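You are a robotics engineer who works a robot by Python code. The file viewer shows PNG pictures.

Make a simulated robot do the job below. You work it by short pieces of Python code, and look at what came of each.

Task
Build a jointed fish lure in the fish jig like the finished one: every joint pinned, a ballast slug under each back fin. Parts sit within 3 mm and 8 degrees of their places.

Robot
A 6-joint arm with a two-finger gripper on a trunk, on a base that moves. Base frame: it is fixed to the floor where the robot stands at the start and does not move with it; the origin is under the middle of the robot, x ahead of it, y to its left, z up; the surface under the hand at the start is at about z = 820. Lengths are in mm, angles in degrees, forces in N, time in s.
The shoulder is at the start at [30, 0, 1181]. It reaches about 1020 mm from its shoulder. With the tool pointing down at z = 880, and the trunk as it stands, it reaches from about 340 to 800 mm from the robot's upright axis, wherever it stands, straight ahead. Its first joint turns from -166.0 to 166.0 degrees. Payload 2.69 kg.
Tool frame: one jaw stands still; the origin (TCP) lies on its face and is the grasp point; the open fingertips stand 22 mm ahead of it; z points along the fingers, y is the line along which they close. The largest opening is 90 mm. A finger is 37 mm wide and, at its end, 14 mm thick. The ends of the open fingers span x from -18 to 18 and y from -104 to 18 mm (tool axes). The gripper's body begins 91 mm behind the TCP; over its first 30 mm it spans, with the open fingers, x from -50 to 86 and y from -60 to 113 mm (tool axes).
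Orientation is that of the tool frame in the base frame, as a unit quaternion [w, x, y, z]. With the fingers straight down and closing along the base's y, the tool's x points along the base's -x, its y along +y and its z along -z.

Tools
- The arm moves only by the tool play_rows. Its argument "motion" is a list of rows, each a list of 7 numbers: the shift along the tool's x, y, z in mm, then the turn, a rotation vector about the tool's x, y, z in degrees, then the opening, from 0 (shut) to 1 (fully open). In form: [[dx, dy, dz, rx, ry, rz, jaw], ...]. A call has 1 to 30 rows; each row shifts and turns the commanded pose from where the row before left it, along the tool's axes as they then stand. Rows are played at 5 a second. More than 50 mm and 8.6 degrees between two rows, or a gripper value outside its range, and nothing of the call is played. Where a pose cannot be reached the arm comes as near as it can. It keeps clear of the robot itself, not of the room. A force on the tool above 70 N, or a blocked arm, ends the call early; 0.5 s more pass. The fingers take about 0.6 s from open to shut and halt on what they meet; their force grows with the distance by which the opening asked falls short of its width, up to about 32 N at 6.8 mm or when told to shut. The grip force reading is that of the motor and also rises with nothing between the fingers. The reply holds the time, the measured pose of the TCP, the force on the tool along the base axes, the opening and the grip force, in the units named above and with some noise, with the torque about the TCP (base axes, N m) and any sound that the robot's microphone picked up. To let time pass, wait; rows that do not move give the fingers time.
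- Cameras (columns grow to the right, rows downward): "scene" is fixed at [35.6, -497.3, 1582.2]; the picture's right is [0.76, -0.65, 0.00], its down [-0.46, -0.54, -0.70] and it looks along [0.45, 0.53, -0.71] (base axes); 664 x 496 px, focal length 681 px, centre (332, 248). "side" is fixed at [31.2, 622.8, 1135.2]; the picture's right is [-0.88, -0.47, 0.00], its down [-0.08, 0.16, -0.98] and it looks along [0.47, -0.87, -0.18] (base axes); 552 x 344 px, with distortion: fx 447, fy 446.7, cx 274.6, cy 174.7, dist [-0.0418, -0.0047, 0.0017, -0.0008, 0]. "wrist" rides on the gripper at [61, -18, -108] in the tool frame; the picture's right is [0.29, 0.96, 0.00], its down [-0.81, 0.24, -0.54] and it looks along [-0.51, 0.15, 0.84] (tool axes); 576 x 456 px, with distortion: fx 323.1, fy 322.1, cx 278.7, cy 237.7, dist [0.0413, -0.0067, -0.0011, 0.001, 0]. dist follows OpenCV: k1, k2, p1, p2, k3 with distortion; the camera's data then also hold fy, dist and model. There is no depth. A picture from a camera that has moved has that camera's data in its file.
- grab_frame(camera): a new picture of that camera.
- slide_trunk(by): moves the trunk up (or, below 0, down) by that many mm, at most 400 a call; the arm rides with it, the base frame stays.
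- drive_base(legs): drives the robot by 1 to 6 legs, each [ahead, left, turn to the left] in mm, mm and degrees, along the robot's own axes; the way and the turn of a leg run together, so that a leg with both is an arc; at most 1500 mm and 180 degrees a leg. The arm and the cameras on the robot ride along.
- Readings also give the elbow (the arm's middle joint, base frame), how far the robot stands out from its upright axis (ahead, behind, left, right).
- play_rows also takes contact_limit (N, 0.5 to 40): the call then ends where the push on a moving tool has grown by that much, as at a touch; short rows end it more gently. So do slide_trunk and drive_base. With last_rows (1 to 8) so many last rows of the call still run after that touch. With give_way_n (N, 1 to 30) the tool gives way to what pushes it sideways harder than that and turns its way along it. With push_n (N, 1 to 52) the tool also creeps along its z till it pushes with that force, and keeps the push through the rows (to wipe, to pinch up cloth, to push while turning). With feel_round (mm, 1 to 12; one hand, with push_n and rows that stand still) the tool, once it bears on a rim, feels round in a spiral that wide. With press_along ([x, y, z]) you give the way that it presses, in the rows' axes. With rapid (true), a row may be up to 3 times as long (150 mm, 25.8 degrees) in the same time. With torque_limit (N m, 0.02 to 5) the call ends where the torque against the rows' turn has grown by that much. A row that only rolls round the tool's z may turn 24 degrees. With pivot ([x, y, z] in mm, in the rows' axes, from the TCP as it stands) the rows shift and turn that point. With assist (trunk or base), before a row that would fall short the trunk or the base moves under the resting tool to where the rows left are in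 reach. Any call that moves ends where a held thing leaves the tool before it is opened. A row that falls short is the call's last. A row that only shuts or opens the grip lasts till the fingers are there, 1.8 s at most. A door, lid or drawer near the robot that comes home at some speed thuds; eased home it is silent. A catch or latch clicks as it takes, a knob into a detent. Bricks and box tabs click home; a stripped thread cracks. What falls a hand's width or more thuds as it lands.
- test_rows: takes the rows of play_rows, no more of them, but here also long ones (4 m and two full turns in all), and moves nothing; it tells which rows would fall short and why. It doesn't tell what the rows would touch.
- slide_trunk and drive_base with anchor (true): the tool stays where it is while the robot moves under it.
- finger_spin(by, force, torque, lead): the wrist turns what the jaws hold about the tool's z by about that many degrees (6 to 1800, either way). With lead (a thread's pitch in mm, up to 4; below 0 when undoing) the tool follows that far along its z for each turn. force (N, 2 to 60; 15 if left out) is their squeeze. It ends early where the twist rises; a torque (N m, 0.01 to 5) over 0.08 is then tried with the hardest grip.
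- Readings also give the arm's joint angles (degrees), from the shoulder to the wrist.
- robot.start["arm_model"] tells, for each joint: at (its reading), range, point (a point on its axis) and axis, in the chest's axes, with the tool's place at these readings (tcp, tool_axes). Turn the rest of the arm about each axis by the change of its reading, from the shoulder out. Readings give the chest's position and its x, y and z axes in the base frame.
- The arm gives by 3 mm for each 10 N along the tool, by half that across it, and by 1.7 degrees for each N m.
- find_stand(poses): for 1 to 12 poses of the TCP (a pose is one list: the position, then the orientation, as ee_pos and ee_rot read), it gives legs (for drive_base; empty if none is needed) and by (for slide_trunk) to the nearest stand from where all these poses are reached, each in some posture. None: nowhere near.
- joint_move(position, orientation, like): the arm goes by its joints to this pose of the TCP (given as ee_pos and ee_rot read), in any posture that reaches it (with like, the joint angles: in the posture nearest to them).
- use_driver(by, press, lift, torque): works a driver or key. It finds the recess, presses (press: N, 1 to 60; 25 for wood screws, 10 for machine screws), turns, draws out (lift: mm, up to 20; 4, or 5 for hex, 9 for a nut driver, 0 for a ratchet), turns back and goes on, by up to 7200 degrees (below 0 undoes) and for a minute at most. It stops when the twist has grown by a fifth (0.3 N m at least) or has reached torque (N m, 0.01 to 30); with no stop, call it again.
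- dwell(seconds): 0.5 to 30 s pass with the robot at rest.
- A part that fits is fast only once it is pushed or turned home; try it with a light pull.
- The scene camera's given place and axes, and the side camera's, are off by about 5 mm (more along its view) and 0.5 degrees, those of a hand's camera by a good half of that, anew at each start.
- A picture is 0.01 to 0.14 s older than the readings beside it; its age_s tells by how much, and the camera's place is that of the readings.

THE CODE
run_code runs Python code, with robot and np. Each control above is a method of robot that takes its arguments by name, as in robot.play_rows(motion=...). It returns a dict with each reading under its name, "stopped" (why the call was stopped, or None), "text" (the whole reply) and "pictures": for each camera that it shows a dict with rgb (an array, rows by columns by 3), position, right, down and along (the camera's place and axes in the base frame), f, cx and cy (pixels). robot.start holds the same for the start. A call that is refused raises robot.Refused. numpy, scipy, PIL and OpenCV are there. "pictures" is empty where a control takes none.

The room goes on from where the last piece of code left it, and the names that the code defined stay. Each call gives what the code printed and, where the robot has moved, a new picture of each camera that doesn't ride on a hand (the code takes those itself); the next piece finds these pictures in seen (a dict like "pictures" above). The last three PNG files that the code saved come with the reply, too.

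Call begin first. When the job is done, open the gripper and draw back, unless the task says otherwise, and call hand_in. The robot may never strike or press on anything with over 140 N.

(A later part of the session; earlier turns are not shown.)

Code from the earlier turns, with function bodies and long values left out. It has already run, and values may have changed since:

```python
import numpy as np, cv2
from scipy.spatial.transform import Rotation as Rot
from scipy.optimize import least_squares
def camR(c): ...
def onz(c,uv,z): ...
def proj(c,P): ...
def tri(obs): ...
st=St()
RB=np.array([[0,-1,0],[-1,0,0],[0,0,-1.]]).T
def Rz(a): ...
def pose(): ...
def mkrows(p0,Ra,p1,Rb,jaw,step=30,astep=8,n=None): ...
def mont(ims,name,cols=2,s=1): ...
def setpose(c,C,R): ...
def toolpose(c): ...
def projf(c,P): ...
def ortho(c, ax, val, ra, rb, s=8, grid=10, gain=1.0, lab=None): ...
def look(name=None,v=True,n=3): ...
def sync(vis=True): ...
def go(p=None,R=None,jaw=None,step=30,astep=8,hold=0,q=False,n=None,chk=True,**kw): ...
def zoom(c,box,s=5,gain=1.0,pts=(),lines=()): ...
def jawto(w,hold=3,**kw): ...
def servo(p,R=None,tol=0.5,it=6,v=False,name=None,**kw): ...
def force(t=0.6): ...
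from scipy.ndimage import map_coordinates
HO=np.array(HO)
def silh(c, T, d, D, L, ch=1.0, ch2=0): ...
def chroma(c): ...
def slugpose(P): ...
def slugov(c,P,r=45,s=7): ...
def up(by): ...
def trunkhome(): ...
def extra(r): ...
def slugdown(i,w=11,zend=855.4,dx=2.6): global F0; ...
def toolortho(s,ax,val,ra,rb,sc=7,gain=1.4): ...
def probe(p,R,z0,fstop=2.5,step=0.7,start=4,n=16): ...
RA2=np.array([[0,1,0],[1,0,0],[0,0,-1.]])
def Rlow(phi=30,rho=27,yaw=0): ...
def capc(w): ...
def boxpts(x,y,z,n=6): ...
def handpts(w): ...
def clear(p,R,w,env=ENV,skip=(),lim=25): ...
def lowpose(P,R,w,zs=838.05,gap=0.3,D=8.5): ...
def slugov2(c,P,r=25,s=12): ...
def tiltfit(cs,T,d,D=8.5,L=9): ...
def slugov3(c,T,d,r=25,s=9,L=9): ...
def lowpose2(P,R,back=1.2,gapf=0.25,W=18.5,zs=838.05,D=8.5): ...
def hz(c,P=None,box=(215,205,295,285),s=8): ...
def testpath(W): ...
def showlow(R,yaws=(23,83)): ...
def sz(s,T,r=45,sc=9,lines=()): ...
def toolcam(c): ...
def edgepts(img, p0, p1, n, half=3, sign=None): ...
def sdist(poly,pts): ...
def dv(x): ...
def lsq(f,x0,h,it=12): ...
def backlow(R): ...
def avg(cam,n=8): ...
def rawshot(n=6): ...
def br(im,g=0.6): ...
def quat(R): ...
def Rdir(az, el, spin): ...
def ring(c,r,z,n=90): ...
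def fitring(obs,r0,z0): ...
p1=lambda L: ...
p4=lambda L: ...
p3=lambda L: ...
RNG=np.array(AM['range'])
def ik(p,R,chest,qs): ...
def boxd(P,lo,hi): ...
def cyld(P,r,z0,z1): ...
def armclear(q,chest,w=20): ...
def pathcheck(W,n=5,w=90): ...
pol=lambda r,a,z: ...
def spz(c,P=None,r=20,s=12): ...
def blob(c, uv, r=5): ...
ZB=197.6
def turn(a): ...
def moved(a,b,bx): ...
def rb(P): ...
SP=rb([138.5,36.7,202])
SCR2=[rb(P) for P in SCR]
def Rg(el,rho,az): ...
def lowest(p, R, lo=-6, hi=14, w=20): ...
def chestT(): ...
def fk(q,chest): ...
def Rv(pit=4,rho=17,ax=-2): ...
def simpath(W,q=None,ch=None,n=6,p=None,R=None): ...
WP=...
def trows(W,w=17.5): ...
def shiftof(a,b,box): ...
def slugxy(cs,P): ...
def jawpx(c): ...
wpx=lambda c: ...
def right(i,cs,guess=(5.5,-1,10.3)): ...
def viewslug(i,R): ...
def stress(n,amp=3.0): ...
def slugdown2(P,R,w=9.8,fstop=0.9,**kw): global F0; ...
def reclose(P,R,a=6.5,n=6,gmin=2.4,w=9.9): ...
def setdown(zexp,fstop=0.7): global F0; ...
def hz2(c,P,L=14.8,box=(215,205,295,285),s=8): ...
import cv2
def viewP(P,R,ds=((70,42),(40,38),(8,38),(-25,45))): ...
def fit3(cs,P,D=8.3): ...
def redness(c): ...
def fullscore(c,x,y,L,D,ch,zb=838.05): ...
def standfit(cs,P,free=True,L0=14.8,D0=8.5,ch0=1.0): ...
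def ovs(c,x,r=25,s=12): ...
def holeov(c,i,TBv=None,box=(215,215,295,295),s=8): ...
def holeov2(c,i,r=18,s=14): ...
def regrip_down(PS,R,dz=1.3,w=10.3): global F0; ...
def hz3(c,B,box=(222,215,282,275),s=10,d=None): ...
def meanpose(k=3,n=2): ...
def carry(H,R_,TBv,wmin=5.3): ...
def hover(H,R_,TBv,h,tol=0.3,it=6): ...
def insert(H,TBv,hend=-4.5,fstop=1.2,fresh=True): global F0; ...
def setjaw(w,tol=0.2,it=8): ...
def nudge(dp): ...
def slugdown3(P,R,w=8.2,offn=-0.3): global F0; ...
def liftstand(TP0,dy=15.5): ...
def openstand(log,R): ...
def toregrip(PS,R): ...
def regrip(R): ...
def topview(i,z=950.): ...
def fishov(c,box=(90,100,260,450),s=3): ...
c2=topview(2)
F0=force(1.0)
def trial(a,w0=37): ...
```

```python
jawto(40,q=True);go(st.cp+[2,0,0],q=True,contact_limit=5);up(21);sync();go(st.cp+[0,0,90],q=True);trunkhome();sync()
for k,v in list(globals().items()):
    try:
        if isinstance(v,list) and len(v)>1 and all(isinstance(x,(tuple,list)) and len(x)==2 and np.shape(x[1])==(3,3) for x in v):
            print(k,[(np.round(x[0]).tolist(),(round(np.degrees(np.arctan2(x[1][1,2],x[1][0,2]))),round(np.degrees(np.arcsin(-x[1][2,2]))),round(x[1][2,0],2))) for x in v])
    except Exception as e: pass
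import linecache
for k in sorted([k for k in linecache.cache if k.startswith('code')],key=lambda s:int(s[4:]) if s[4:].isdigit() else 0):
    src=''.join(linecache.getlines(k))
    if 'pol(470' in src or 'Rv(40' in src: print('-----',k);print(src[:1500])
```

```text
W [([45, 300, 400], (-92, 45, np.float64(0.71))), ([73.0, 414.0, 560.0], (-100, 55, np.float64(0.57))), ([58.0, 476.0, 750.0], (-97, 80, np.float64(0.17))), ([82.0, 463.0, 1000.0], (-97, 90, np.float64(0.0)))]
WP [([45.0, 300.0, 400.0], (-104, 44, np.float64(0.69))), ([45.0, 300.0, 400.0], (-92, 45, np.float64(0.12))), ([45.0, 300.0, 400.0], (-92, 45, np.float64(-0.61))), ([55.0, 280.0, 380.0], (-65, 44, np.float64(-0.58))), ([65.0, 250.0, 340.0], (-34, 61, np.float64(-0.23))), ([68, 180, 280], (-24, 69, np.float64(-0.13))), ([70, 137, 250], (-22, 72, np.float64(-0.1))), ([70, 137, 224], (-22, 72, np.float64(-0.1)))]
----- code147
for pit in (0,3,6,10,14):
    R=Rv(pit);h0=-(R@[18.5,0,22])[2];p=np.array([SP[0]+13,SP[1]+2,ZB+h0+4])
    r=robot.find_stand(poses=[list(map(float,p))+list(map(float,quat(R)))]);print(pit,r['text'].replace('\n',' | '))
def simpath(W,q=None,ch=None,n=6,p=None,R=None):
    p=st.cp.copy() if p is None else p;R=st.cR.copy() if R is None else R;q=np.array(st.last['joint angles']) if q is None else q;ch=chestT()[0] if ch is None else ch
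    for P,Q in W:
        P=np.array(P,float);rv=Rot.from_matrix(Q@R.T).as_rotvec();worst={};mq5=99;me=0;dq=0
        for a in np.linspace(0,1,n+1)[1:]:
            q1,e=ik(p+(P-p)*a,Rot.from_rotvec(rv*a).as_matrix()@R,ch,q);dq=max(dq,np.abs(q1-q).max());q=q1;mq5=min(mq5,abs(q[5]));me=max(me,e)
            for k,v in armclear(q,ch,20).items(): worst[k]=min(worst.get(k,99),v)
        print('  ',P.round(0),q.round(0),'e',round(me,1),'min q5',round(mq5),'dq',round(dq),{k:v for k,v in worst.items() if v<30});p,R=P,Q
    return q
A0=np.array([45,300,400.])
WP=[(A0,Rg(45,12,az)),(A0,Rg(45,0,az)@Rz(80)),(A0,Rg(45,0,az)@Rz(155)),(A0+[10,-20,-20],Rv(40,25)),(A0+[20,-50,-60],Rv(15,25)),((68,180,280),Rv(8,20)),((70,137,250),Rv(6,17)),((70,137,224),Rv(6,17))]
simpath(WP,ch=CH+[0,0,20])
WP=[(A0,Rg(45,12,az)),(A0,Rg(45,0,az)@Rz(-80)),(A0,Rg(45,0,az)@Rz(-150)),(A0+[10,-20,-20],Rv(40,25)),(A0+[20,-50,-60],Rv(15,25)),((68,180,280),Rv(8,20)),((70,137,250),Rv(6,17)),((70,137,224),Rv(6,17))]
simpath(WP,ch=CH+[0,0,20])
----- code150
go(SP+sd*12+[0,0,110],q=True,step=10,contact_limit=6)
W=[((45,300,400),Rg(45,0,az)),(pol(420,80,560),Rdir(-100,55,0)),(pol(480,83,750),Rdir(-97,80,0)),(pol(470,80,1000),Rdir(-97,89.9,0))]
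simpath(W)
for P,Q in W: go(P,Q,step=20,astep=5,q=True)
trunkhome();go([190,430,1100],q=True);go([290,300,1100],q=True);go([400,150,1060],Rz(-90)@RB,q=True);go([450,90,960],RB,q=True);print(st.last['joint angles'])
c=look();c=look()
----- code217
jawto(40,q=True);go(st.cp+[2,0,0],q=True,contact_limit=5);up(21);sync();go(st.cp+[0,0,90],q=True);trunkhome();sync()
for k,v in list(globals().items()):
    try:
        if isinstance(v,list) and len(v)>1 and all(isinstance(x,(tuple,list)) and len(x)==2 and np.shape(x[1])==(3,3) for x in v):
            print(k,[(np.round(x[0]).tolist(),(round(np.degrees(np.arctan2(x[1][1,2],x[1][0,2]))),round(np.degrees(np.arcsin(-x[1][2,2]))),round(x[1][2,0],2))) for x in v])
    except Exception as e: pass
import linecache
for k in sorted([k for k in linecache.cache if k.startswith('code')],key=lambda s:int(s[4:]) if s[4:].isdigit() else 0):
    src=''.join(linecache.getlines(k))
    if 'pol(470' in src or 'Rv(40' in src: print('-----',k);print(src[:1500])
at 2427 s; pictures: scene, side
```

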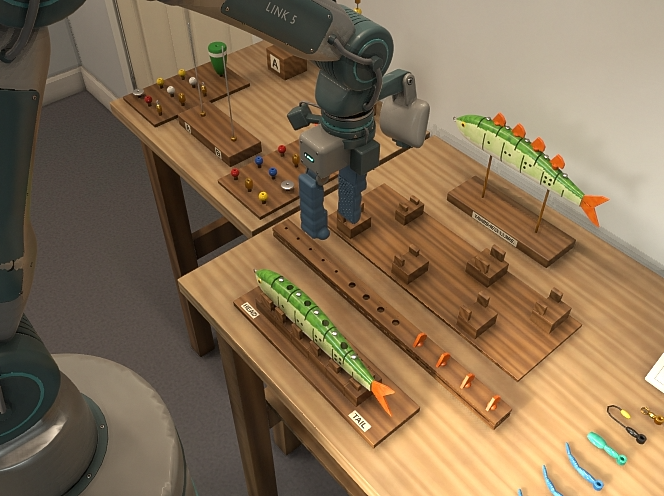

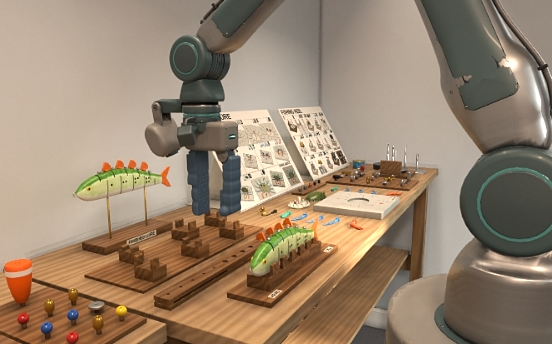

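```python
print(RB.round(1).tolist(),RA2.round(1).tolist(),RNG.tolist(),st.last['joint angles'],chestT()[0])
WA=[((450,90,1060),RA2),((290,300,1100),RA2),((190,430,1100),RA2),(pol(470,80,1000),RA2)]
q=simpath(WA)
ch=chestT()[0]+[0,0,-45]
for name,WB in {'a':[(pol(480,83,750),Rv(10,0)),(pol(420,80,560),Rv(35,10)),((55,300,400),Rv(42,22)),((55,280,380),Rv(40,25)),((65,250,340),Rv(18,25)),((68,180,280),Rv(14,20)),((70,137,250),Rv(12,17)),((70,137,224),Rv(12,17))],
                'b':[(pol(480,83,750),Rv(10,15)),(pol(420,80,560),Rv(35,25)),((55,300,400),Rv(42,25)),((55,280,380),Rv(40,25)),((65,250,340),Rv(18,25)),((68,180,280),Rv(14,20)),((70,137,250),Rv(12,17)),((70,137,224),Rv(12,17))]}.items():
    print(name);simpath(WB,q=q,ch=ch,p=pol(470,80,955),R=RA2)
```

```text
[[0.0, -1.0, 0.0], [-1.0, 0.0, 0.0], [0.0, 0.0, -1.0]] [[0.0, 1.0, 0.0], [1.0, 0.0, 0.0], [0.0, 0.0, -1.0]] [[-164.0, 164.0], [-84.0, 118.0], [0.0, 0.0], [2.0, 147.0], [-164.0, 164.0], [-115.0, 115.0], [-172.0, 172.0]] [56.0, 17.0, 0.0, 111.2, 0.1, 51.8, 89.2] [   2.4   -0.2 1019.7]
   [ 450.   90. 1060.] [ 46.   6.   0. 109.  -0.  65.  99.] e 0.0 min q5 54 dq 2 {}
   [ 290.  300. 1100.] [ 10.  -2.   0. 112.  -0.  70. 136.] e 0.0 min q5 66 dq 7 {}
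   [ 190.  430. 1100.] [-12.   5.   0. 104.  -0.  71. 157.] e 0.0 min q5 70 dq 4 {}
   [  82.  463. 1000.] [-27.  10.   0. 113.  -0.  56. 172.] e 0.0 min q5 56 dq 3 {}
a
   [ 58. 476. 750.] [-29.  35.   0. 113.   3.  41. 172.] e 9.9 min q5 41 dq 5 {}
   [ 73. 414. 560.] [-27.  66.   0.  98.  -2.  50. 172.] e 48.8 min q5 42 dq 6 {}
   [ 55. 300. 400.] [-27.  86.   0.  97.   2.  35. 172.] e 93.2 min q5 35 dq 4 {}
   [ 55. 280. 380.] [-27.  87.   0. 102.   5.  24. 172.] e 97.9 min q5 24 dq 2 {}
   [ 65. 250. 340.] [-43.  94.   0. 107.  99. -20. 100.] e 85.3 min q5 11 dq 137 {}
   [ 68. 180. 280.] [-42. 104.   0. 107.  51. -22. 145.] e 0.0 min q5 19 dq 9 {'wrist-drum': 26}
   [ 70. 137. 250.] [-40. 111.   0. 107.  34. -28. 159.] e 0.0 min q5 23 dq 3 {'fore-drum': 3, 'wrist-drum': 17}
   [ 70. 137. 224.] [-40. 114.   0. 102.  36. -26. 157.] e 0.0 min q5 26 dq 1 {'fore-drum': 4, 'wrist-drum': 23}
b
   [ 58. 476. 750.] [-29.  35.   0. 114.  -2.  40. 172.] e 52.6 min q5 40 dq 5 {}
   [ 73. 414. 560.] [-27.  66.   0.  98.  -4.  50. 172.] e 98.8 min q5 41 dq 6 {}
   [ 55. 300. 400.] [-27.  86.   0.  98.   2.  34. 172.] e 103.7 min q5 34 dq 4 {}
   [ 55. 280. 380.] [-27.  87.   0. 102.   5.  24. 172.] e 102.4 min q5 24 dq 2 {}
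   [ 65. 250. 340.] [-43.  94.   0. 107.  99. -20. 100.] e 85.3 min q5 11 dq 137 {}
   [ 68. 180. 280.] [-42. 104.   0. 107.  51. -22. 145.] e 0.0 min q5 19 dq 9 {'wrist-drum': 26}
   [ 70. 137. 250.] [-40. 111.   0. 107.  34. -28. 159.] e 0.0 min q5 23 dq 3 {'fore-drum': 3, 'wrist-drum': 17}
   [ 70. 137. 224.] [-40. 114.   0. 102.  36. -26. 157.] e 0.0 min q5 26 dq 1 {'fore-drum': 4, 'wrist-drum': 23}
at 2427 s; pictures: none, as the robot has not moved
```

```python
az=-91.9
WA=[((450,90,1060),Rz(-90)@RB),((450,90,1060),RB),((400,150,1060),Rz(90)@RB)]
q=simpath(WA)
print(Rot.from_matrix(Rdir(-97,89.9,0)@RB.T).as_rotvec()*57.3)
WA=[((450,90,1060),Rz(90)@RA2),((450,90,1060),RB),((400,150,1060),Rdir(-60,89.9,0)),((290,300,1100),Rdir(-97,89.9,-60)),((190,430,1100),Rdir(-97,89.9,-120)),(pol(470,80,1000),Rdir(-97,89.9,-140))]
print('A');q=simpath(WA)
WB=[(pol(480,83,750),Rdir(-97,80,-140)),(pol(420,80,560),Rdir(-100,55,-140)),((45,300,400),Rdir(az,45,-150)),((55,280,380),Rv(40,25)),((65,250,340),Rv(18,25)),((68,180,280),Rv(14,20)),((70,137,250),Rv(12,17)),((70,137,224),Rv(12,17))]
print('B');simpath(WB,q=q,ch=ch,p=pol(470,80,955),R=WA[-1][1])
```

```text
[ 450.   90. 1060.] [ 46.   6.   0. 109.  -0.  65.   9.] e 0.0 min q5 54 dq 13 {}
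   [ 450.   90. 1060.] [ 46.   6.   0. 109.  -0.  65. -81.] e 0.0 min q5 65 dq 15 {}
   [ 400.  150. 1060.] [  37.    1.    0.  115.   -0.   64. -161.] e 0.0 min q5 64 dq 14 {}
[-0.1   0.01 -7.  ]
A
   [ 450.   90. 1060.] [ 46.   6.   0. 109.  -0.  65.   9.] e 0.0 min q5 54 dq 13 {}
   [ 450.   90. 1060.] [ 46.   6.   0. 109.  -0.  65. -81.] e 0.0 min q5 65 dq 15 {}
   [ 400.  150. 1060.] [  37.    1.    0.  115.   -0.   64. -101.] e 0.0 min q5 64 dq 3 {}
   [ 290.  300. 1100.] [  9.  -2.   0. 112.  -0.  70. -97.] e 0.0 min q5 65 dq 5 {}
   [ 190.  430. 1100.] [ -12.    5.    0.  104.   -0.   71. -136.] e 0.0 min q5 70 dq 7 {}
   [  82.  463. 1000.] [ -27.   10.    0.  113.   -0.   56. -141.] e 0.0 min q5 56 dq 3 {}
B
   [ 58. 476. 750.] [ -30.   36.    0.  113.    0.   42. -139.] e 0.0 min q5 42 dq 5 {}
   [ 73. 414. 560.] [ -26.   66.    0.   97.    1.   51. -139.] e 0.0 min q5 42 dq 6 {}
   [ 45. 300. 400.] [ -31.   89.    0.   91.   -2.   45. -150.] e 0.0 min q5 45 dq 4 {}
   [ 55. 280. 380.] [ -40.   92.    0.   92.  -22.   42. -142.] e 0.0 min q5 42 dq 3 {}
   [ 65. 250. 340.] [-43.  94.   0. 107. -81.  20. -80.] e 0.0 min q5 20 dq 17 {}
   [ 68. 180. 280.] [ -42.  104.    0.  107. -129.   22.  -35.] e 0.0 min q5 19 dq 9 {'wrist-drum': 26}
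   [ 70. 137. 250.] [ -40.  111.    0.  107. -146.   28.  -21.] e 0.0 min q5 23 dq 3 {'fore-drum': 3, 'wrist-drum': 17}
   [ 70. 137. 224.] [ -40.  114.    0.  102. -144.   26.  -23.] e 0.0 min q5 26 dq 1 {'fore-drum': 4, 'wrist-drum': 23}
at 2427 s; pictures: none, as the robot has not moved
```

```python
go([st.cp[0],st.cp[1],1060],q=True)
for P,Q in WA: go(P,Q,step=25,astep=7,q=True)
print(st.last['joint angles'],st.last['ee_pos'],st.last['trunk travel left (down, up)'])
up(-45);print(st.last['ee_pos'],chestT()[0])
force(0.5);st.cp,st.cR=pose();simpath(WB[:3]);testpath(WB[:6])
```

```text
[-26.3, 9.9, 0.0, 114.2, -0.3, 56.1, -141.2] [85.3, 460.9, 996.6] [-90.0, 450.0]
[84.2, 462.3, 952.9] [  0.5   2.9 975.6]
   [ 58. 476. 750.] [ -29.   35.    0.  114.    0.   41. -139.] e 0.0 min q5 41 dq 5 {}
   [ 73. 414. 560.] [ -26.   66.    0.   98.    1.   51. -140.] e 0.0 min q5 42 dq 6 {}
   [ 45. 300. 400.] [ -30.   89.    0.   91.   -2.   45. -150.] e 0.0 min q5 45 dq 4 {}
9 every row is in reach
at 2447 s; pictures: scene, side
```

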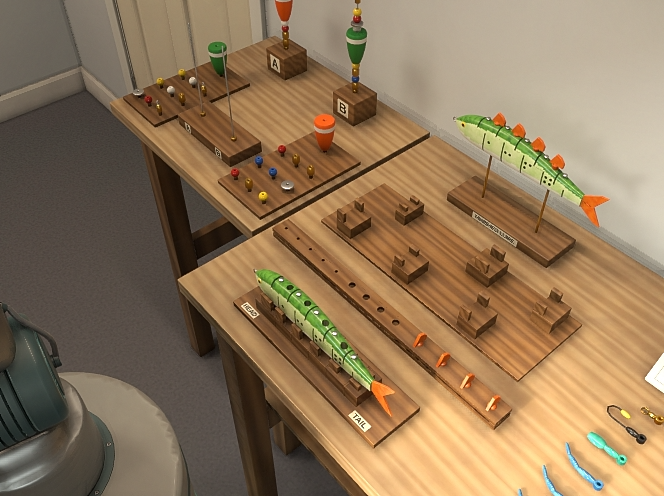

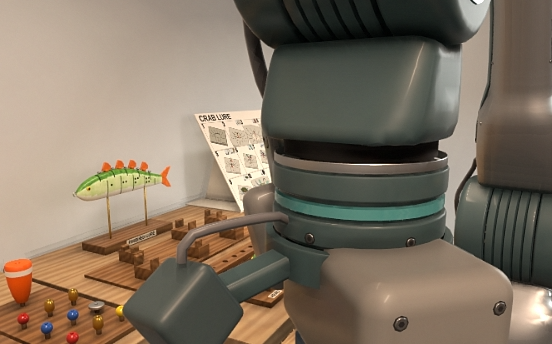

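```python
for P,Q in WB[:3]: go(P,Q,step=20,astep=5,q=True)
print(st.last['joint angles']);jawto(35,q=True)
BV=[]
for P,Q in WB[3:6]:
    go(P,Q,step=10,astep=3,hold=2,q=True,contact_limit=6);print(st.last['joint angles'],st.last['stopped']);BV.append(rawshot())
    if st.last['stopped']: break
mont([zoom(c,(0,0,576,456),1,1.5,pts=[proj(c,P)[0] for P in [SP]+SCR2]) for c in BV],'b190.png',cols=3)
```

```text
[-30.3, 89.1, 0.0, 91.1, -3.0, 44.7, -149.5]
[-39.2, 92.2, 0.0, 92.8, -22.6, 41.5, -141.1] None
[-42.9, 94.0, 0.0, 107.4, -84.9, 20.2, -77.3] None
[-41.0, 104.7, 0.0, 107.4, -128.5, 22.4, -35.8] None
at 2466 s; pictures: scene, side, b190.png
```

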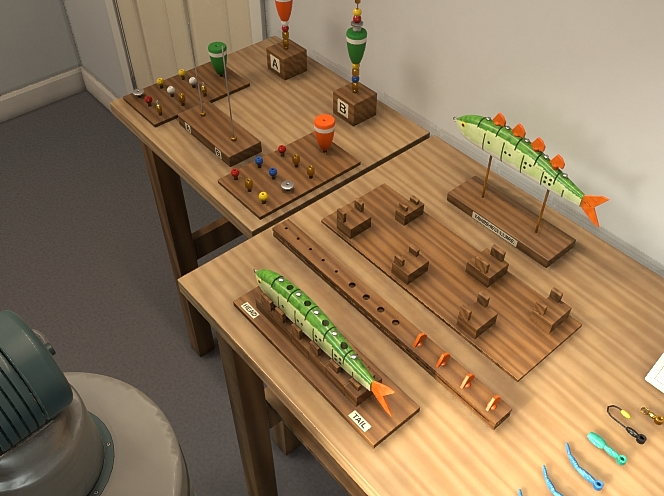

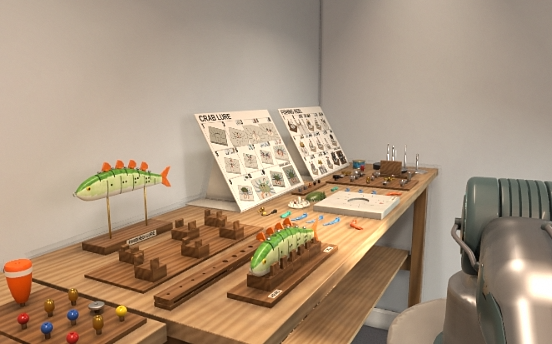

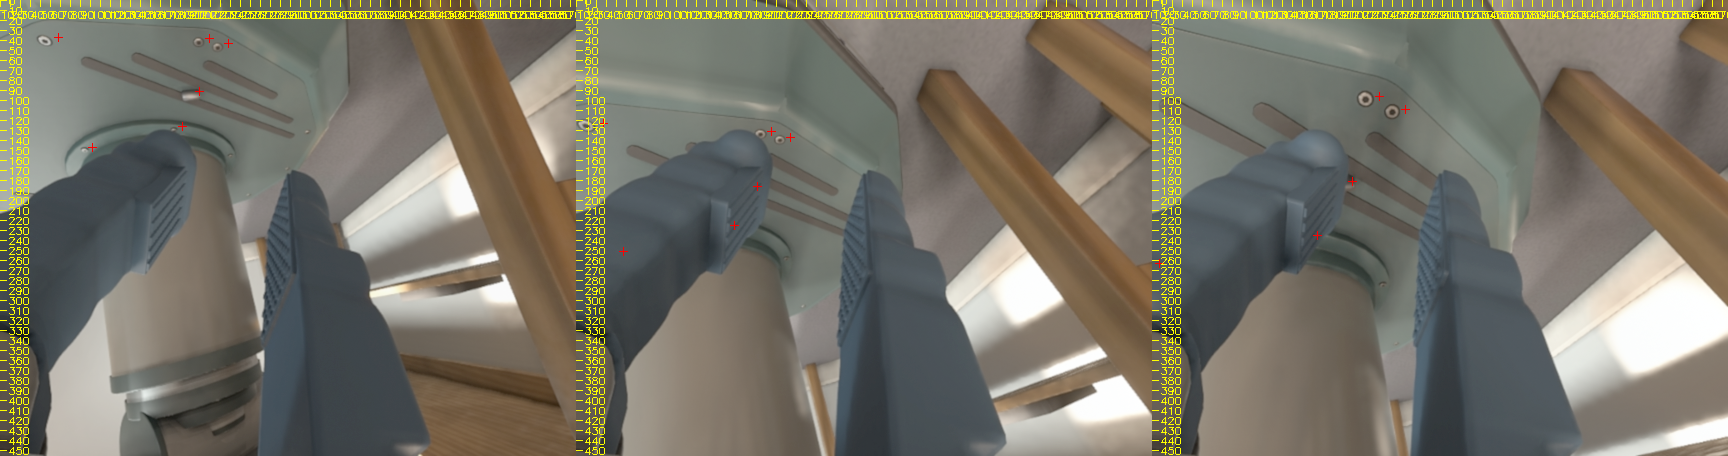

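```python
jawto(55,q=True);BV=[];force(0.5)
R_=Rv(14,20)
for P in [(68,180,280),(52,180,280),(52,155,275),(60,150,262)]:
    print(trows([(P,R_)],w=55));go(P,R_,step=8,hold=3,q=True,contact_limit=5);print(st.last['joint angles'],st.last['ee_pos'],st.last['stopped']);BV.append(rawshot(8))
    if st.last['stopped']: break
mont([zoom(c,(0,40,320,300),3,1.3) for c in BV],'b191.png',cols=2)
```

```text
(1, 'every row is in reach')
[-40.7, 104.7, 0.0, 107.8, -130.2, 22.7, -34.5] [72.1, 178.0, 279.7] None
(1, 'every row is in reach')
[-44.6, 104.7, 0.0, 107.4, -129.6, 20.9, -31.7] [56.2, 178.0, 279.8] None
(1, 'every row is in reach')
[-46.0, 106.9, 0.0, 108.3, -135.5, 22.4, -24.0] [57.3, 154.1, 273.5] None
(1, 'every row is in reach')
[-44.5, 109.0, 0.0, 106.4, -135.2, 23.7, -25.8] [64.1, 149.2, 262.3] None
at 2473 s; pictures: scene, side, b191.png
```

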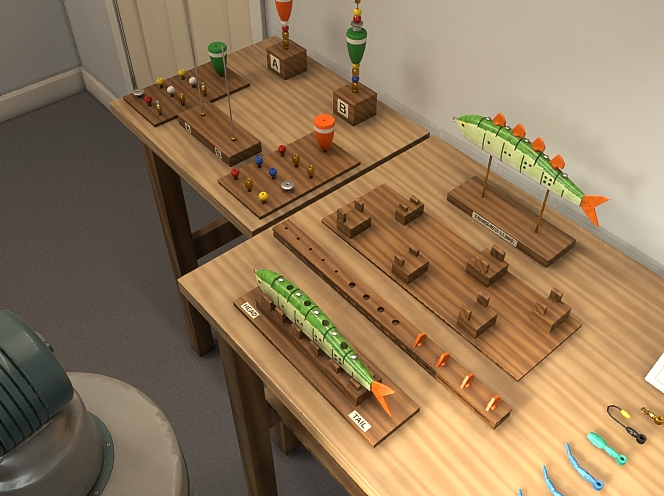

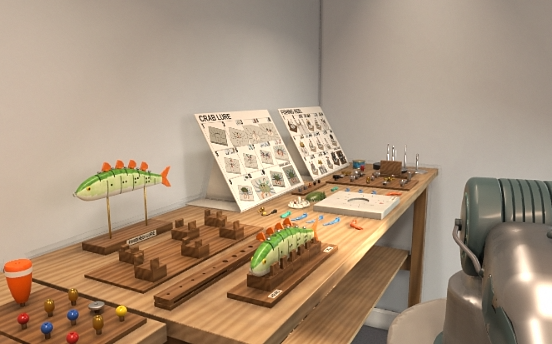

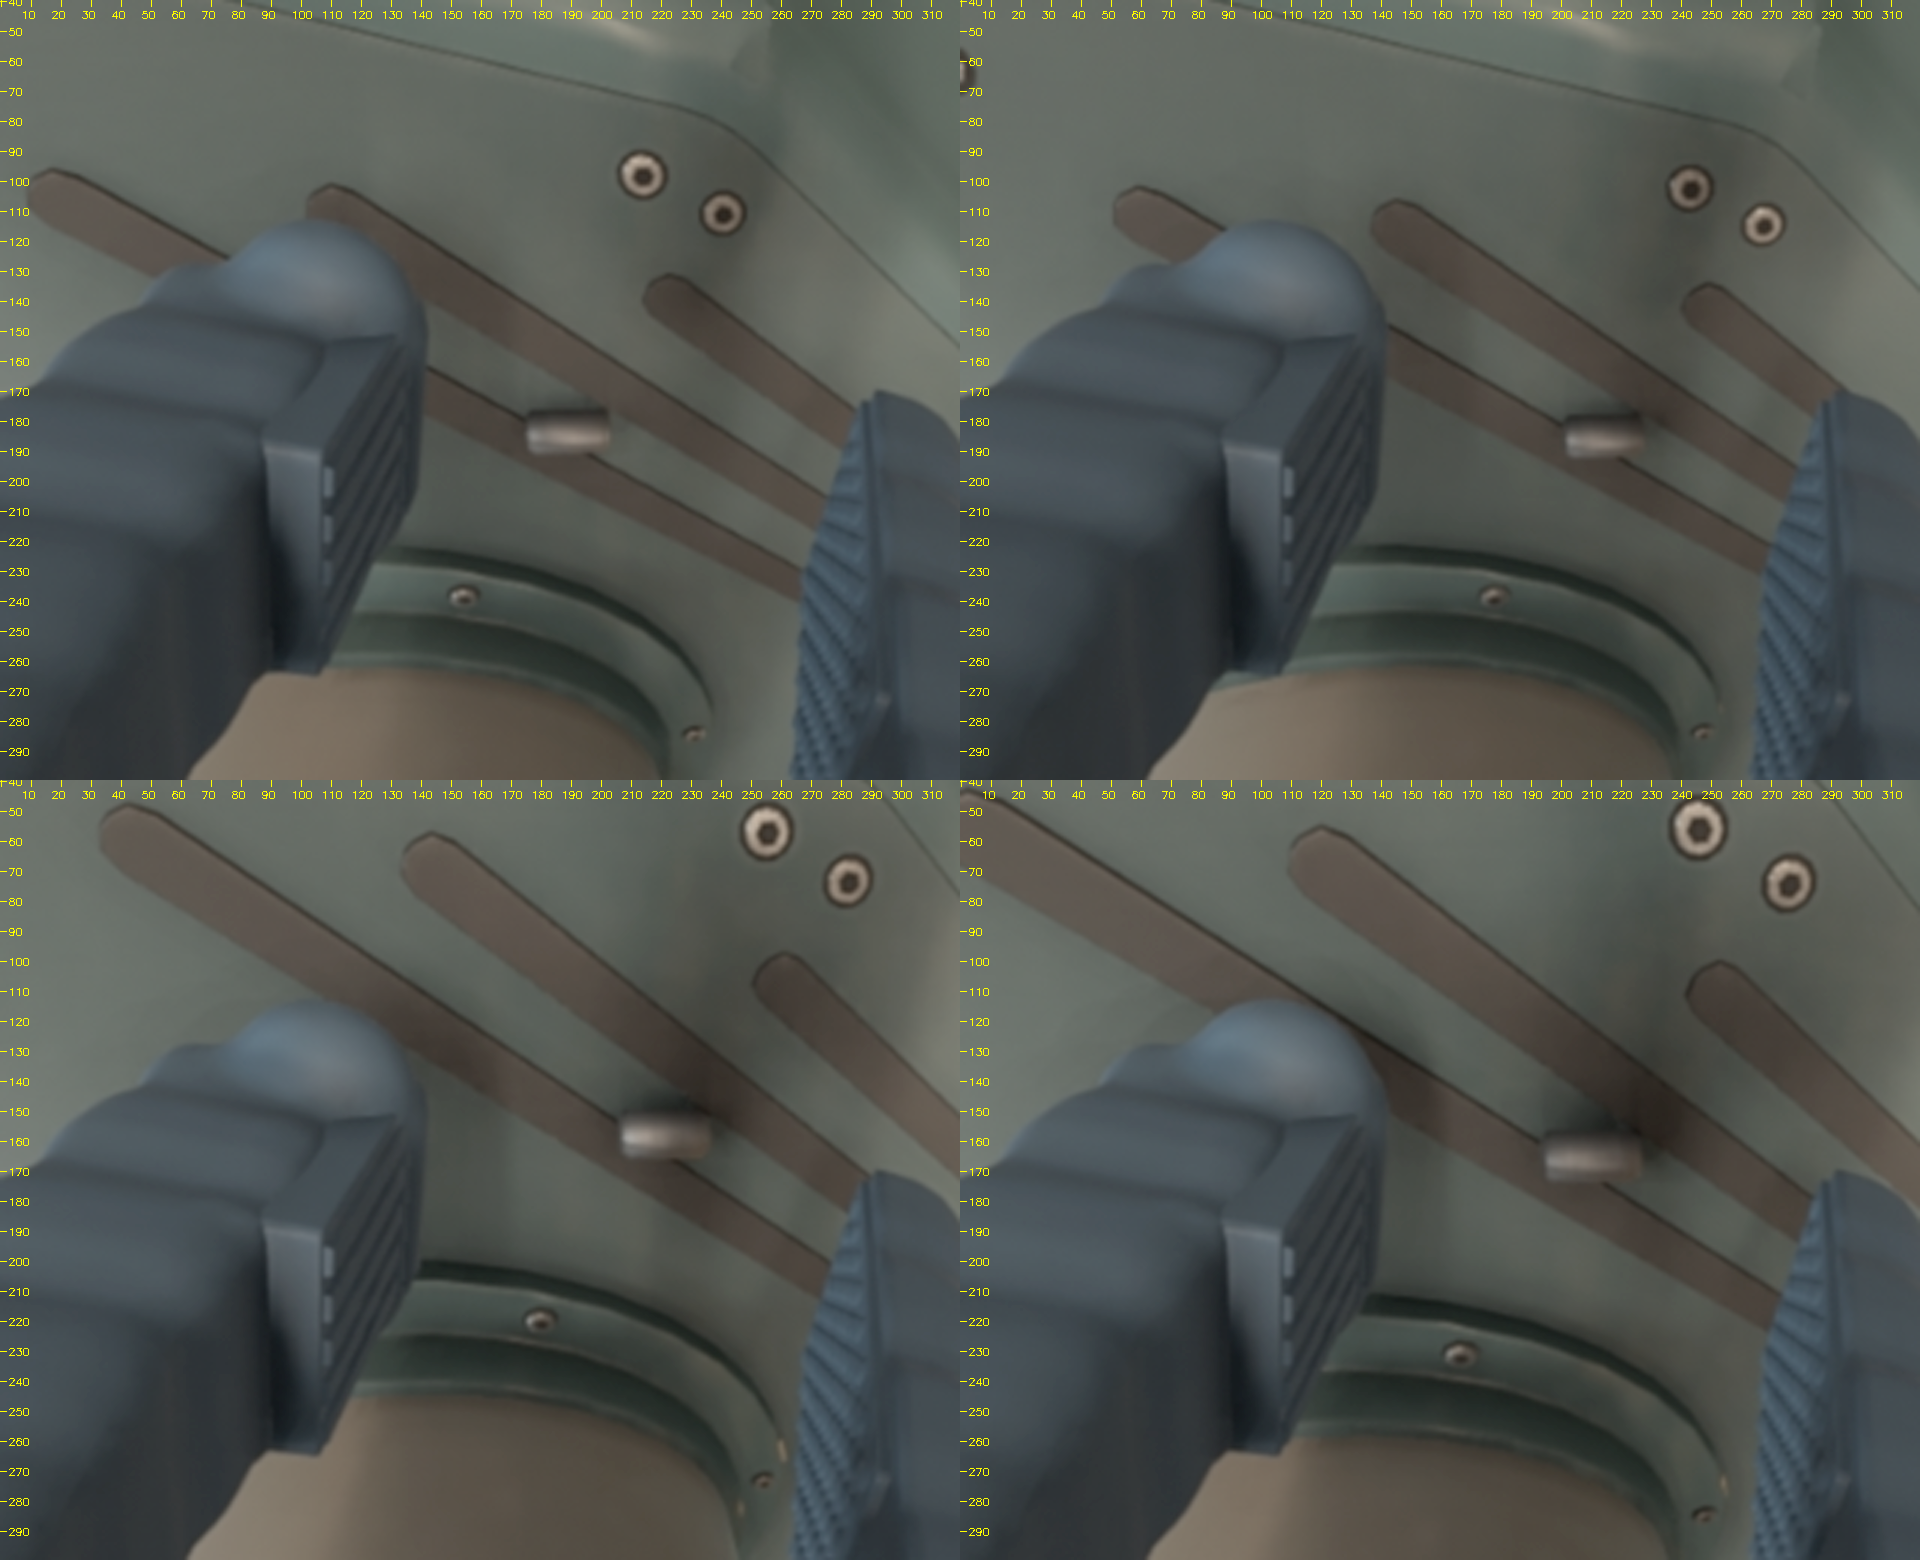

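```python
U={'slug':[(189,183.3),(214.5,184.6),(221.6,157.6),(210.7,165)],'A':[(213.7,97.8),(243,102.3),(255.2,56.7),(245.5,55.6)],'B':[(240.5,110.5),(267.3,114.3),(282.2,73.2),(276,73.7)],'F':[(154.2,238.3),(177.5,238.5),(179.7,219.6),(166.3,231)],'F2':[(230.7,284),(247.6,283.4),(254,272.7),(247.6,284.5)]}
for k,u in U.items(): print(k,tri(list(zip(BV,u))))
for c in BV: print(c['tcp'],np.degrees(Rot.from_matrix(c['tR']@R_.T).as_rotvec()))
```

```text
slug (array([ 49.92, 130.47, 199.36]), [0.8, 1.3, 0.9, 0.6])
A (array([ 60.37, 184.59, 194.98]), [1.1, 1.2, 0.9, 0.8])
B (array([ 75.45, 179.25, 195.09]), [1.0, 1.2, 0.8, 0.3])
F (array([ 27.94,  80.72, 200.99]), [0.5, 0.8, 0.6, 0.9])
F2 (array([ 91.2 ,  14.72, 204.  ]), [0.1, 0.7, 0.3, 0.8])
[ 72.12 178.08 279.46] [-0.08  0.01  0.02]
[ 56.7  179.36 278.17] [-0.13  0.09 -0.05]
[ 56.39 154.01 273.76] [-0.11  0.07 -0.01]
[ 63.67 148.95 260.63] [ 0.16 -0.28  0.45]
at 2473 s; pictures: none, as the robot has not moved
```

```python
ZL=195.0
gx,gy=np.meshgrid(np.arange(-25,115,0.7),np.arange(100,196,0.7));GP=np.stack([gx,gy,np.full_like(gx,ZL)],-1).reshape(-1,3)
GP=GP[(np.hypot(GP[:,0]+3,GP[:,1]+3)>112)&~((np.abs(GP[:,0]-50)<16)&(np.abs(GP[:,1]-127)<14))]
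def bfeat(c):
    if 'bf' not in c:
        f=c['rgb'].astype(np.float32);m=f.mean(-1)+10
        c['bf']=cv2.GaussianBlur((f[...,0]-f[...,1])/m,(0,0),1.2)
        fm=cv2.GaussianBlur((f[...,2]-f[...,1])/m,(0,0),1.5)>0.0
        c['bm']=1-cv2.dilate(fm.astype(np.uint8),np.ones((11,11),np.uint8)).astype(np.float32)
    return c['bf'],c['bm']
def bsample(c,P):
    f,m=bfeat(c);uv=projf(c,P);ok=(uv[:,0]>3)&(uv[:,0]<572)&(uv[:,1]>3)&(uv[:,1]<452)
    v=map_coordinates(f,[uv[:,1],uv[:,0]],order=1,mode='nearest');w=map_coordinates(m,[uv[:,1],uv[:,0]],order=1,mode='nearest')*ok
    return v,w>0.99
def balign(c,T,TW,rs=0.25,ts=1.5):
    C0=c['position'].copy();R0=camR(c).copy();tcp0=toolpose(c)[0];cc=dict(c);bfeat(c);cc['bf']=c['bf'];cc['bm']=c['bm']
    def put(x,cc):
        Q=Rot.from_rotvec(np.radians(x[3:6])).as_matrix();setpose(cc,tcp0+x[:3]+Q@(C0-tcp0),Q@R0)
    x=np.zeros(6)
    for it in range(2):
        put(x,cc);v,w=bsample(cc,GP);w&=TW;P=GP[w];t=T[w];t=(t-t.mean())/t.std()
        def f(x):
            put(x,cc);v,_=bsample(cc,P);v=(v-v.mean())/v.std();return np.r_[(v-t)*0.35,x[3:]/rs,x[:3]/ts]
        o=least_squares(f,x,x_scale=1,diff_step=None,jac=lambda x:np.array([(f(x+d)-f(x-d))/0.1 for d in np.eye(6)*0.05]).T,loss='soft_l1');x=o.x
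    put(x,c);c['tcp'],c['tR']=toolpose(c);c['bx']=x;c['bq']=(int(w.sum()),round(float(np.std(o.fun[:-6])/0.35),2));return c
T,TW=bsample(BV[2],GP)
for c in (BV[0],BV[1],BV[3]): balign(c,T,TW);print(c['bx'],c['bq'])
S_=[bsample(c,GP) for c in BV];W_=sum(w*1.0 for v,w in S_);T=sum((v-np.median(v[w]))*w for v,w in S_)/np.maximum(W_,1);TW=W_>0
for c in BV: balign(c,T,TW);print(c['bx'],c['bq'])
for k,u in U.items(): print(k,tri(list(zip(BV,u))))
mont([ortho(c,'z',ZL+4.25,(155,105),(25,75),s=12,grid=10,gain=2.0) for c in BV],'b192.png',cols=2)
```

```text
[ 0.29  0.69  0.14  0.03 -0.02  0.03] (17019, 0.21)
[ 0.45 -0.2   0.73  0.   -0.02  0.01] (17819, 0.21)
[ 0.53  0.11 -0.34  0.06 -0.03 -0.02] (18964, 0.16)
[-0.06  0.09  0.06 -0.01 -0.01 -0.01] (18169, 0.12)
[-0.03  0.04  0.02 -0.    0.   -0.  ] (18299, 0.13)
[-0.    0.03 -0.02 -0.01  0.02 -0.01] (20427, 0.1)
[ 0.03 -0.04  0.03  0.03  0.01 -0.  ] (19183, 0.13)
slug (array([ 50.16, 130.97, 199.89]), [0.3, 0.3, 0.4, 0.2])
A (array([ 60.71, 184.74, 195.07]), [0.0, 0.2, 0.1, 0.4])
B (array([ 75.84, 179.35, 195.07]), [0.0, 0.0, 0.2, 0.2])
F (array([ 28.23,  81.46, 201.59]), [0.2, 0.2, 0.0, 0.4])
F2 (array([ 92.41,  11.96, 202.25]), [0.2, 0.5, 0.1, 0.3])
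at 2473 s; pictures: b192.png
```

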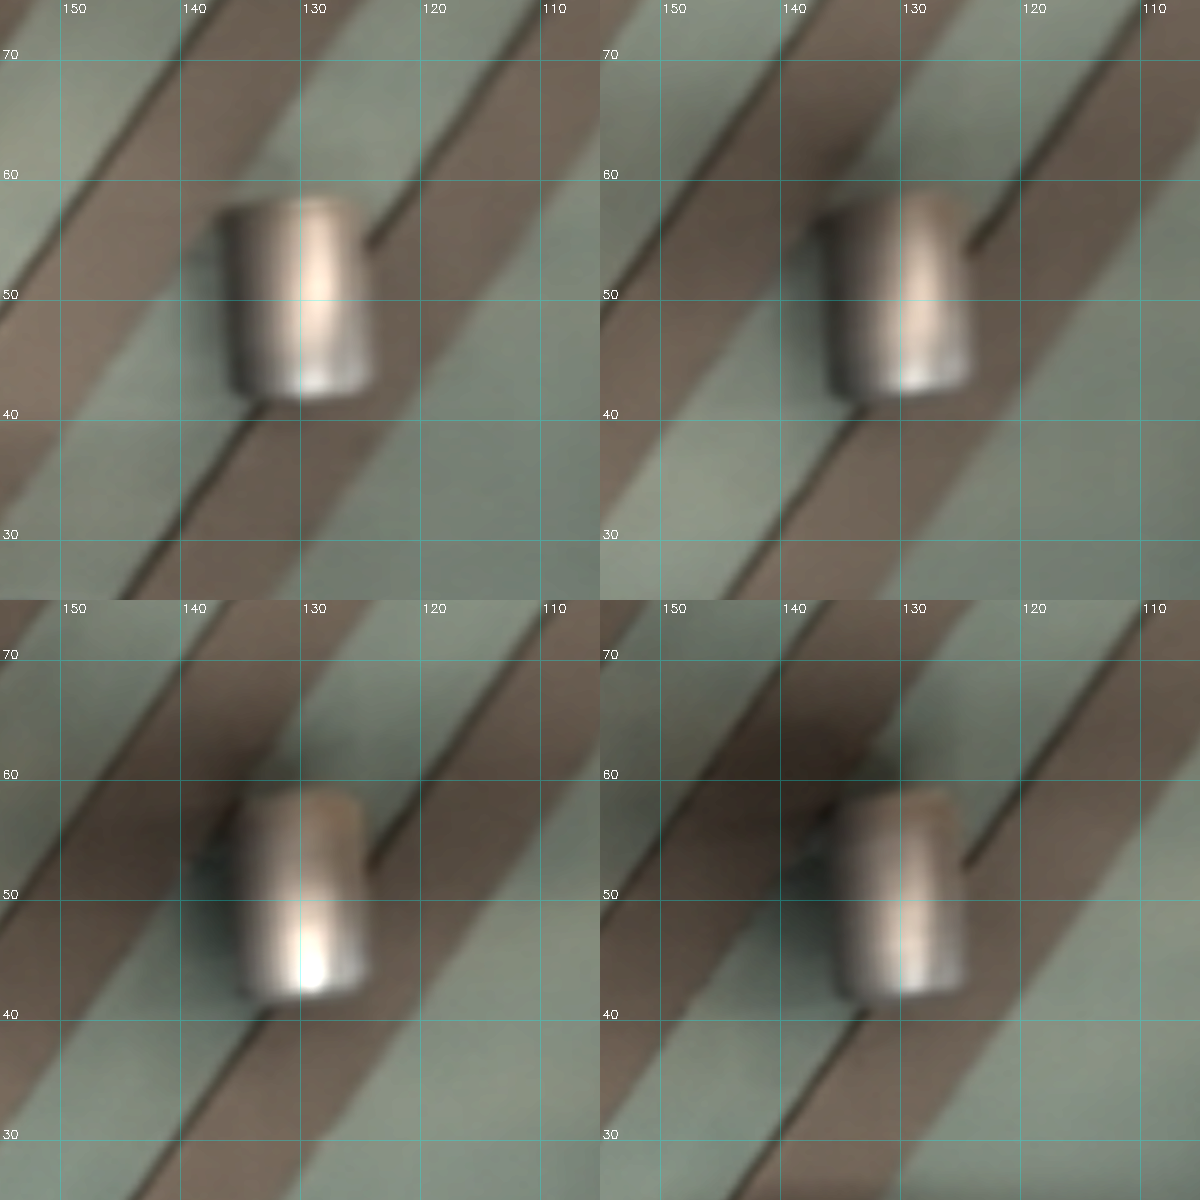

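```python
SC=np.array([50.3,130.4,199.3]);SA=4.5
def lyov(c,P=None,a=None,r=22,s=14,gain=1.6):
    P=SC if P is None else P;a=SA if a is None else a;u=np.array([np.cos(np.radians(a)),np.sin(np.radians(a)),0]);uv=proj(c,P)[0]
    return zoom(c,tuple(np.r_[uv-r,uv+r].astype(int)),s,gain,lines=[np.vstack([silh(c,P+8*u,-u,8.5,16,1.2,1.2)[0]]*2)])
mont([lyov(c) for c in BV],'b193.png',cols=2)
c=BV[3];st.cp=c['tcp'].copy();st.cR=c['tR'].copy()
def endpose(R,w,hz_,gap=0.4,inb=1.0,P=None,a=None):
    # hz_: TCP height; face 'gap' from the top edge of the slug's flat end; slug axis 'inb' inboard of the bar's +x sphere
    P=SC if P is None else P;a=SA if a is None else a;u=np.array([np.cos(np.radians(a)),np.sin(np.radians(a)),0]);v=np.array([-u[1],u[0],0])
    A=P+8*u+[0,0,3.05];S=R@(capc(w)+[11.5,0,0])
    t=np.array([P[0],P[1],hz_])+v*(inb-S@v)
    k=((R.T@(A-t))[1]-(0.2-gap))/(R[:,1]@u);t=t+u*k
    return t
def contactw(R,t,P=None,a=None):
    P=SC if P is None else P;a=SA if a is None else a;u=np.array([np.cos(np.radians(a)),np.sin(np.radians(a)),0]);v=np.array([-u[1],u[0],0])
    th=np.linspace(0,2*np.pi,90);E=np.vstack([P-8*u+r*(np.outer(np.cos(th),v)+np.outer(np.sin(th),[0,0,1])) for r in (3.05,2,1)]+[P-6.8*u+4.25*(np.outer(np.cos(th),v)+np.outer(np.sin(th),[0,0,1]))]);Et=(E-t)@R
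    for w in np.arange(20,8,-0.05):
        cc=capc(w);ax=np.c_[np.clip(Et[:,0],-11.5,11.5),np.full(len(Et),cc[1]),np.full(len(Et),cc[2])];d=np.linalg.norm(Et-ax,axis=1)
        if d.min()<7: k=d.argmin();n=R@((Et[k]-ax[k])/d[k]);return round(w,2),np.degrees(np.arcsin(n@np.array([v,[0,0,1]]).T)).round(1)
def lowz(R,w,lo=214,hi=235):
    def ok(z):
        a=endpose(R,w,245);b=endpose(R,w,z)
        rows=mkrows(st.cp,st.cR,a,R,w/90,150,30,None)+mkrows(a,R,b,R,w/90,150,30,None)
        return robot.test_rows(motion=rows)['text']
    tx=''
    for i in range(8):
        m=(lo+hi)/2;t_=ok(m)
        if 'every row' in t_: hi=m
        else: lo=m;tx=t_
    return hi,tx
for pit,rho,w in [(12,14,15.3),(12,17,15.3),(12,20,15.3),(12,23,15.3),(12,20,18),(18,17,15.3),(18,20,15.3)]:
    R=Rv(pit,rho,SA);z,tx=lowz(R,w);t=endpose(R,w,z,gap=0)
    print(pit,rho,w,'z',round(z,1),'corner',round(z+(R@[18.5,0.2,22])[2]-ZL,1),'sphere',round(z+(R@(capc(w)+[11.5,0,0]))[2]-ZL,1),contactw(R,t),tx[:150].replace('\n',' | '))
```

```text
12 14 15.3 z 232.8 corner 13.2 sphere 23.8 None would fall short: row 2 (row 2: the arm would meet the robot's body; short by 3.0 mm and 0.0 degrees; no clear posture reaches the last pose from here
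12 17 15.3 z 235 corner 15.8 sphere 25.0 None would fall short: row 2 (row 2: the arm would meet the robot's body; short by 4.0 mm and 0.0 degrees; no clear posture reaches the last pose from here
12 20 15.3 z 235 corner 16.2 sphere 24.1 None would fall short: row 2 (row 2: the arm would meet the robot's body; short by 7.0 mm and 0.0 degrees; no clear posture reaches the last pose from here
12 23 15.3 z 235 corner 16.7 sphere 23.2 None would fall short: row 2 (row 2: the arm would meet the robot's body; short by 10.0 mm and 0.0 degrees; no clear posture reaches the last pose from her
12 20 18 z 235 corner 16.2 sphere 22.6 None would fall short: row 2 (row 2: the arm would meet the robot's body; short by 7.0 mm and 0.0 degrees; no clear posture reaches the last pose from here
18 17 15.3 z 235 corner 14.6 sphere 24.1 None would fall short: row 2 (row 2: the arm would meet the robot's body; short by 4.0 mm and 0.0 degrees; no clear posture reaches the last pose from here
18 20 15.3 z 235 corner 15.0 sphere 23.1 None would fall short: row 2 (row 2: the arm would meet the robot's body; short by 8.0 mm and 0.0 degrees; no clear posture reaches the last pose from here
at 2473 s; pictures: scene, side, b193.png
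```

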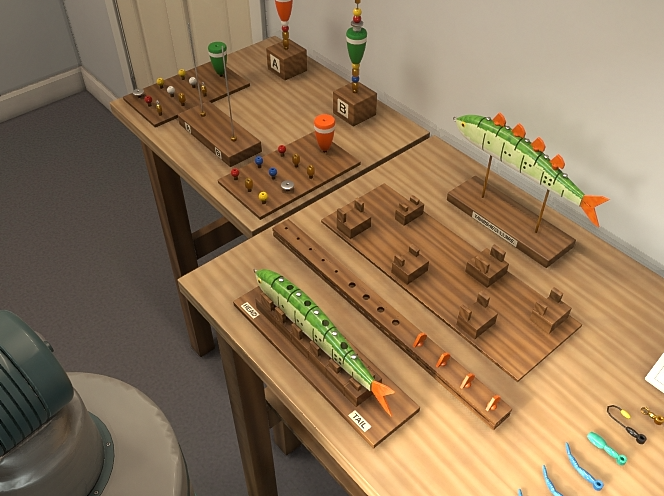

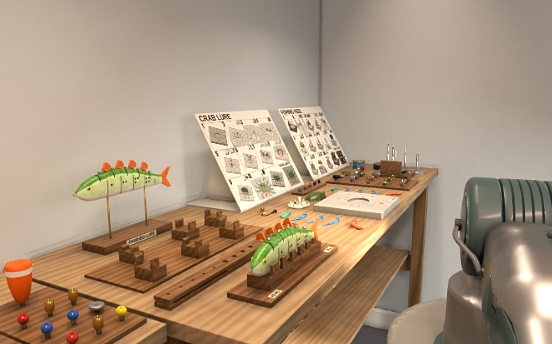

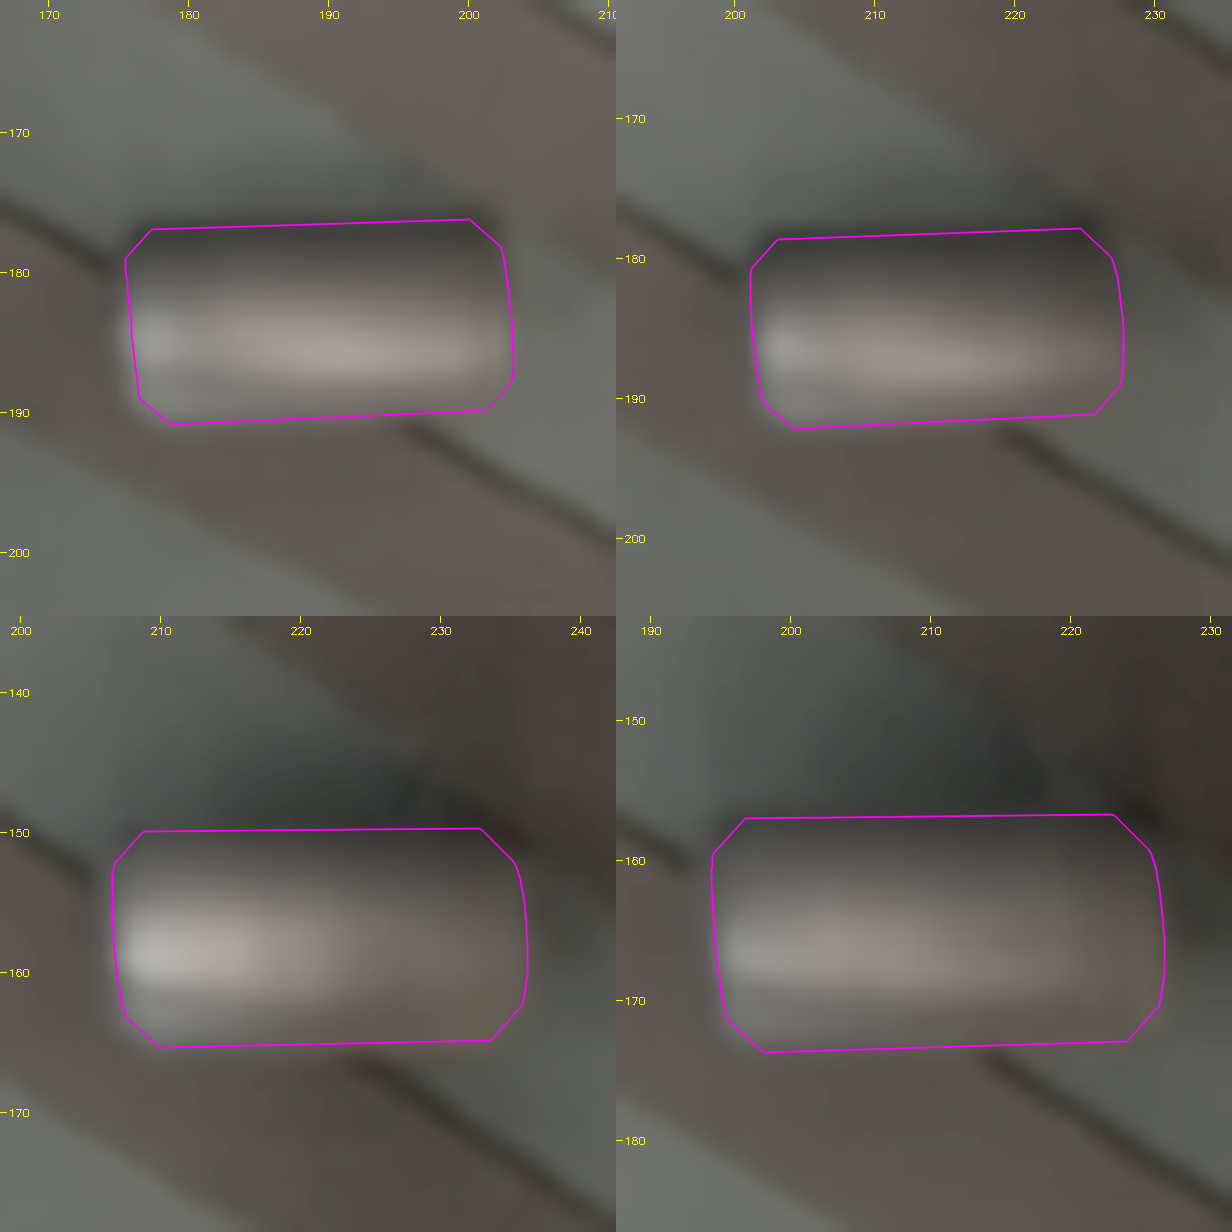

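```python
go([60,165,295],step=8,q=True,contact_limit=5);up(-22);force(0.5)
def blook(n=5):
    c=rawshot(n);c['rtcp']=c['tcp'].copy();return balign(c,T,TW)
def bsync():
    c=blook();st.cp=c['tcp'].copy();st.cR=c['tR'].copy();return c
c=bsync();print(c['tcp'],c['bx'],c['bq'],st.last['joint angles'],st.last['trunk travel left (down, up)'])
for pit,rho,w in [(12,14,15.3),(12,17,15.3),(12,20,15.3),(12,23,15.3),(12,20,18),(18,17,15.3),(18,20,15.3),(6,20,15.3)]:
    R=Rv(pit,rho,SA);z,tx=lowz(R,w);t=endpose(R,w,z,gap=0)
    print(pit,rho,w,'z',round(z,1),'corner',round(z+(R@[18.5,0.2,22])[2]-ZL,1),'sphere',round(z+(R@(capc(w)+[11.5,0,0]))[2]-ZL,1),contactw(R,t),tx[25:260].replace('\n',' | '))
```

```text
[ 60.   166.02 272.81] [-0.39  0.8   0.52  0.    0.02 -0.1 ] (19021, 0.12) [-44.9, 103.9, 0.0, 111.0, -134.3, 23.1, -26.5] [-23.0, 517.0]
12 14 15.3 z 235 corner 15.4 sphere 26.0 None 2 (row 1: the arm would meet the robot's body; short by 27.0 mm and 5.0 degrees; no clear posture reaches the last pose from here; it does with the base -200.0 mm ahead and 0.0 to the left; it does with the tool turned by [-11.0, 10.0,
12 17 15.3 z 235 corner 15.8 sphere 25.0 None 2 (row 1: the arm would meet the robot's body; short by 25.0 mm and 4.0 degrees; no clear posture reaches the last pose from here; it does with the base -200.0 mm ahead and 0.0 to the left; it does with the tool turned by [-10.0, 10.0,
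12 20 15.3 z 235 corner 16.2 sphere 24.1 None 2 (row 1: the arm would meet the robot's body; short by 21.0 mm and 3.0 degrees; no clear posture reaches the last pose from here; it does with the base -200.0 mm ahead and 0.0 to the left; it does with the tool turned by [-10.0, 10.0,
12 23 15.3 z 235 corner 16.7 sphere 23.2 None 2 (row 1: the arm would meet the robot's body; short by 15.0 mm and 2.0 degrees; no clear posture reaches the last pose from here; it does with the base -200.0 mm ahead and 0.0 to the left; it does with the tool turned by [-19.0, 19.0,
12 20 18 z 235 corner 16.2 sphere 22.6 None 2 (row 1: the arm would meet the robot's body; short by 21.0 mm and 3.0 degrees; no clear posture reaches the last pose from here; it does with the base -200.0 mm ahead and 0.0 to the left; it does with the tool turned by [-10.0, 10.0,
18 17 15.3 z 235 corner 14.6 sphere 24.1 None row 2: the arm would meet the robot's body; short by 5.0 mm and 0.0 degrees; no clear posture reaches the last pose from here; it does with the base -200.0 mm ahead and 0.0 to the left; it does with the tool turned by [0.0, 14.0, -4.0]
18 20 15.3 z 235 corner 15.0 sphere 23.1 None row 2: the arm would meet the robot's body; short by 8.0 mm and 0.0 degrees; no clear posture reaches the last pose from here; it does with the base -200.0 mm ahead and 0.0 to the left; it does with the tool turned by [1.0, 14.0, -4.0]
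6 20 15.3 z 235 corner 17.7 sphere 25.1 None 2 (row 1: the arm would meet the robot's body; short by 37.0 mm and 8.0 degrees; no clear posture reaches the last pose from here; it does with the base -200.0 mm ahead and 0.0 to the left; it does with the tool turned by [-10.0, 10.0,
at 2478 s; pictures: scene, side
```

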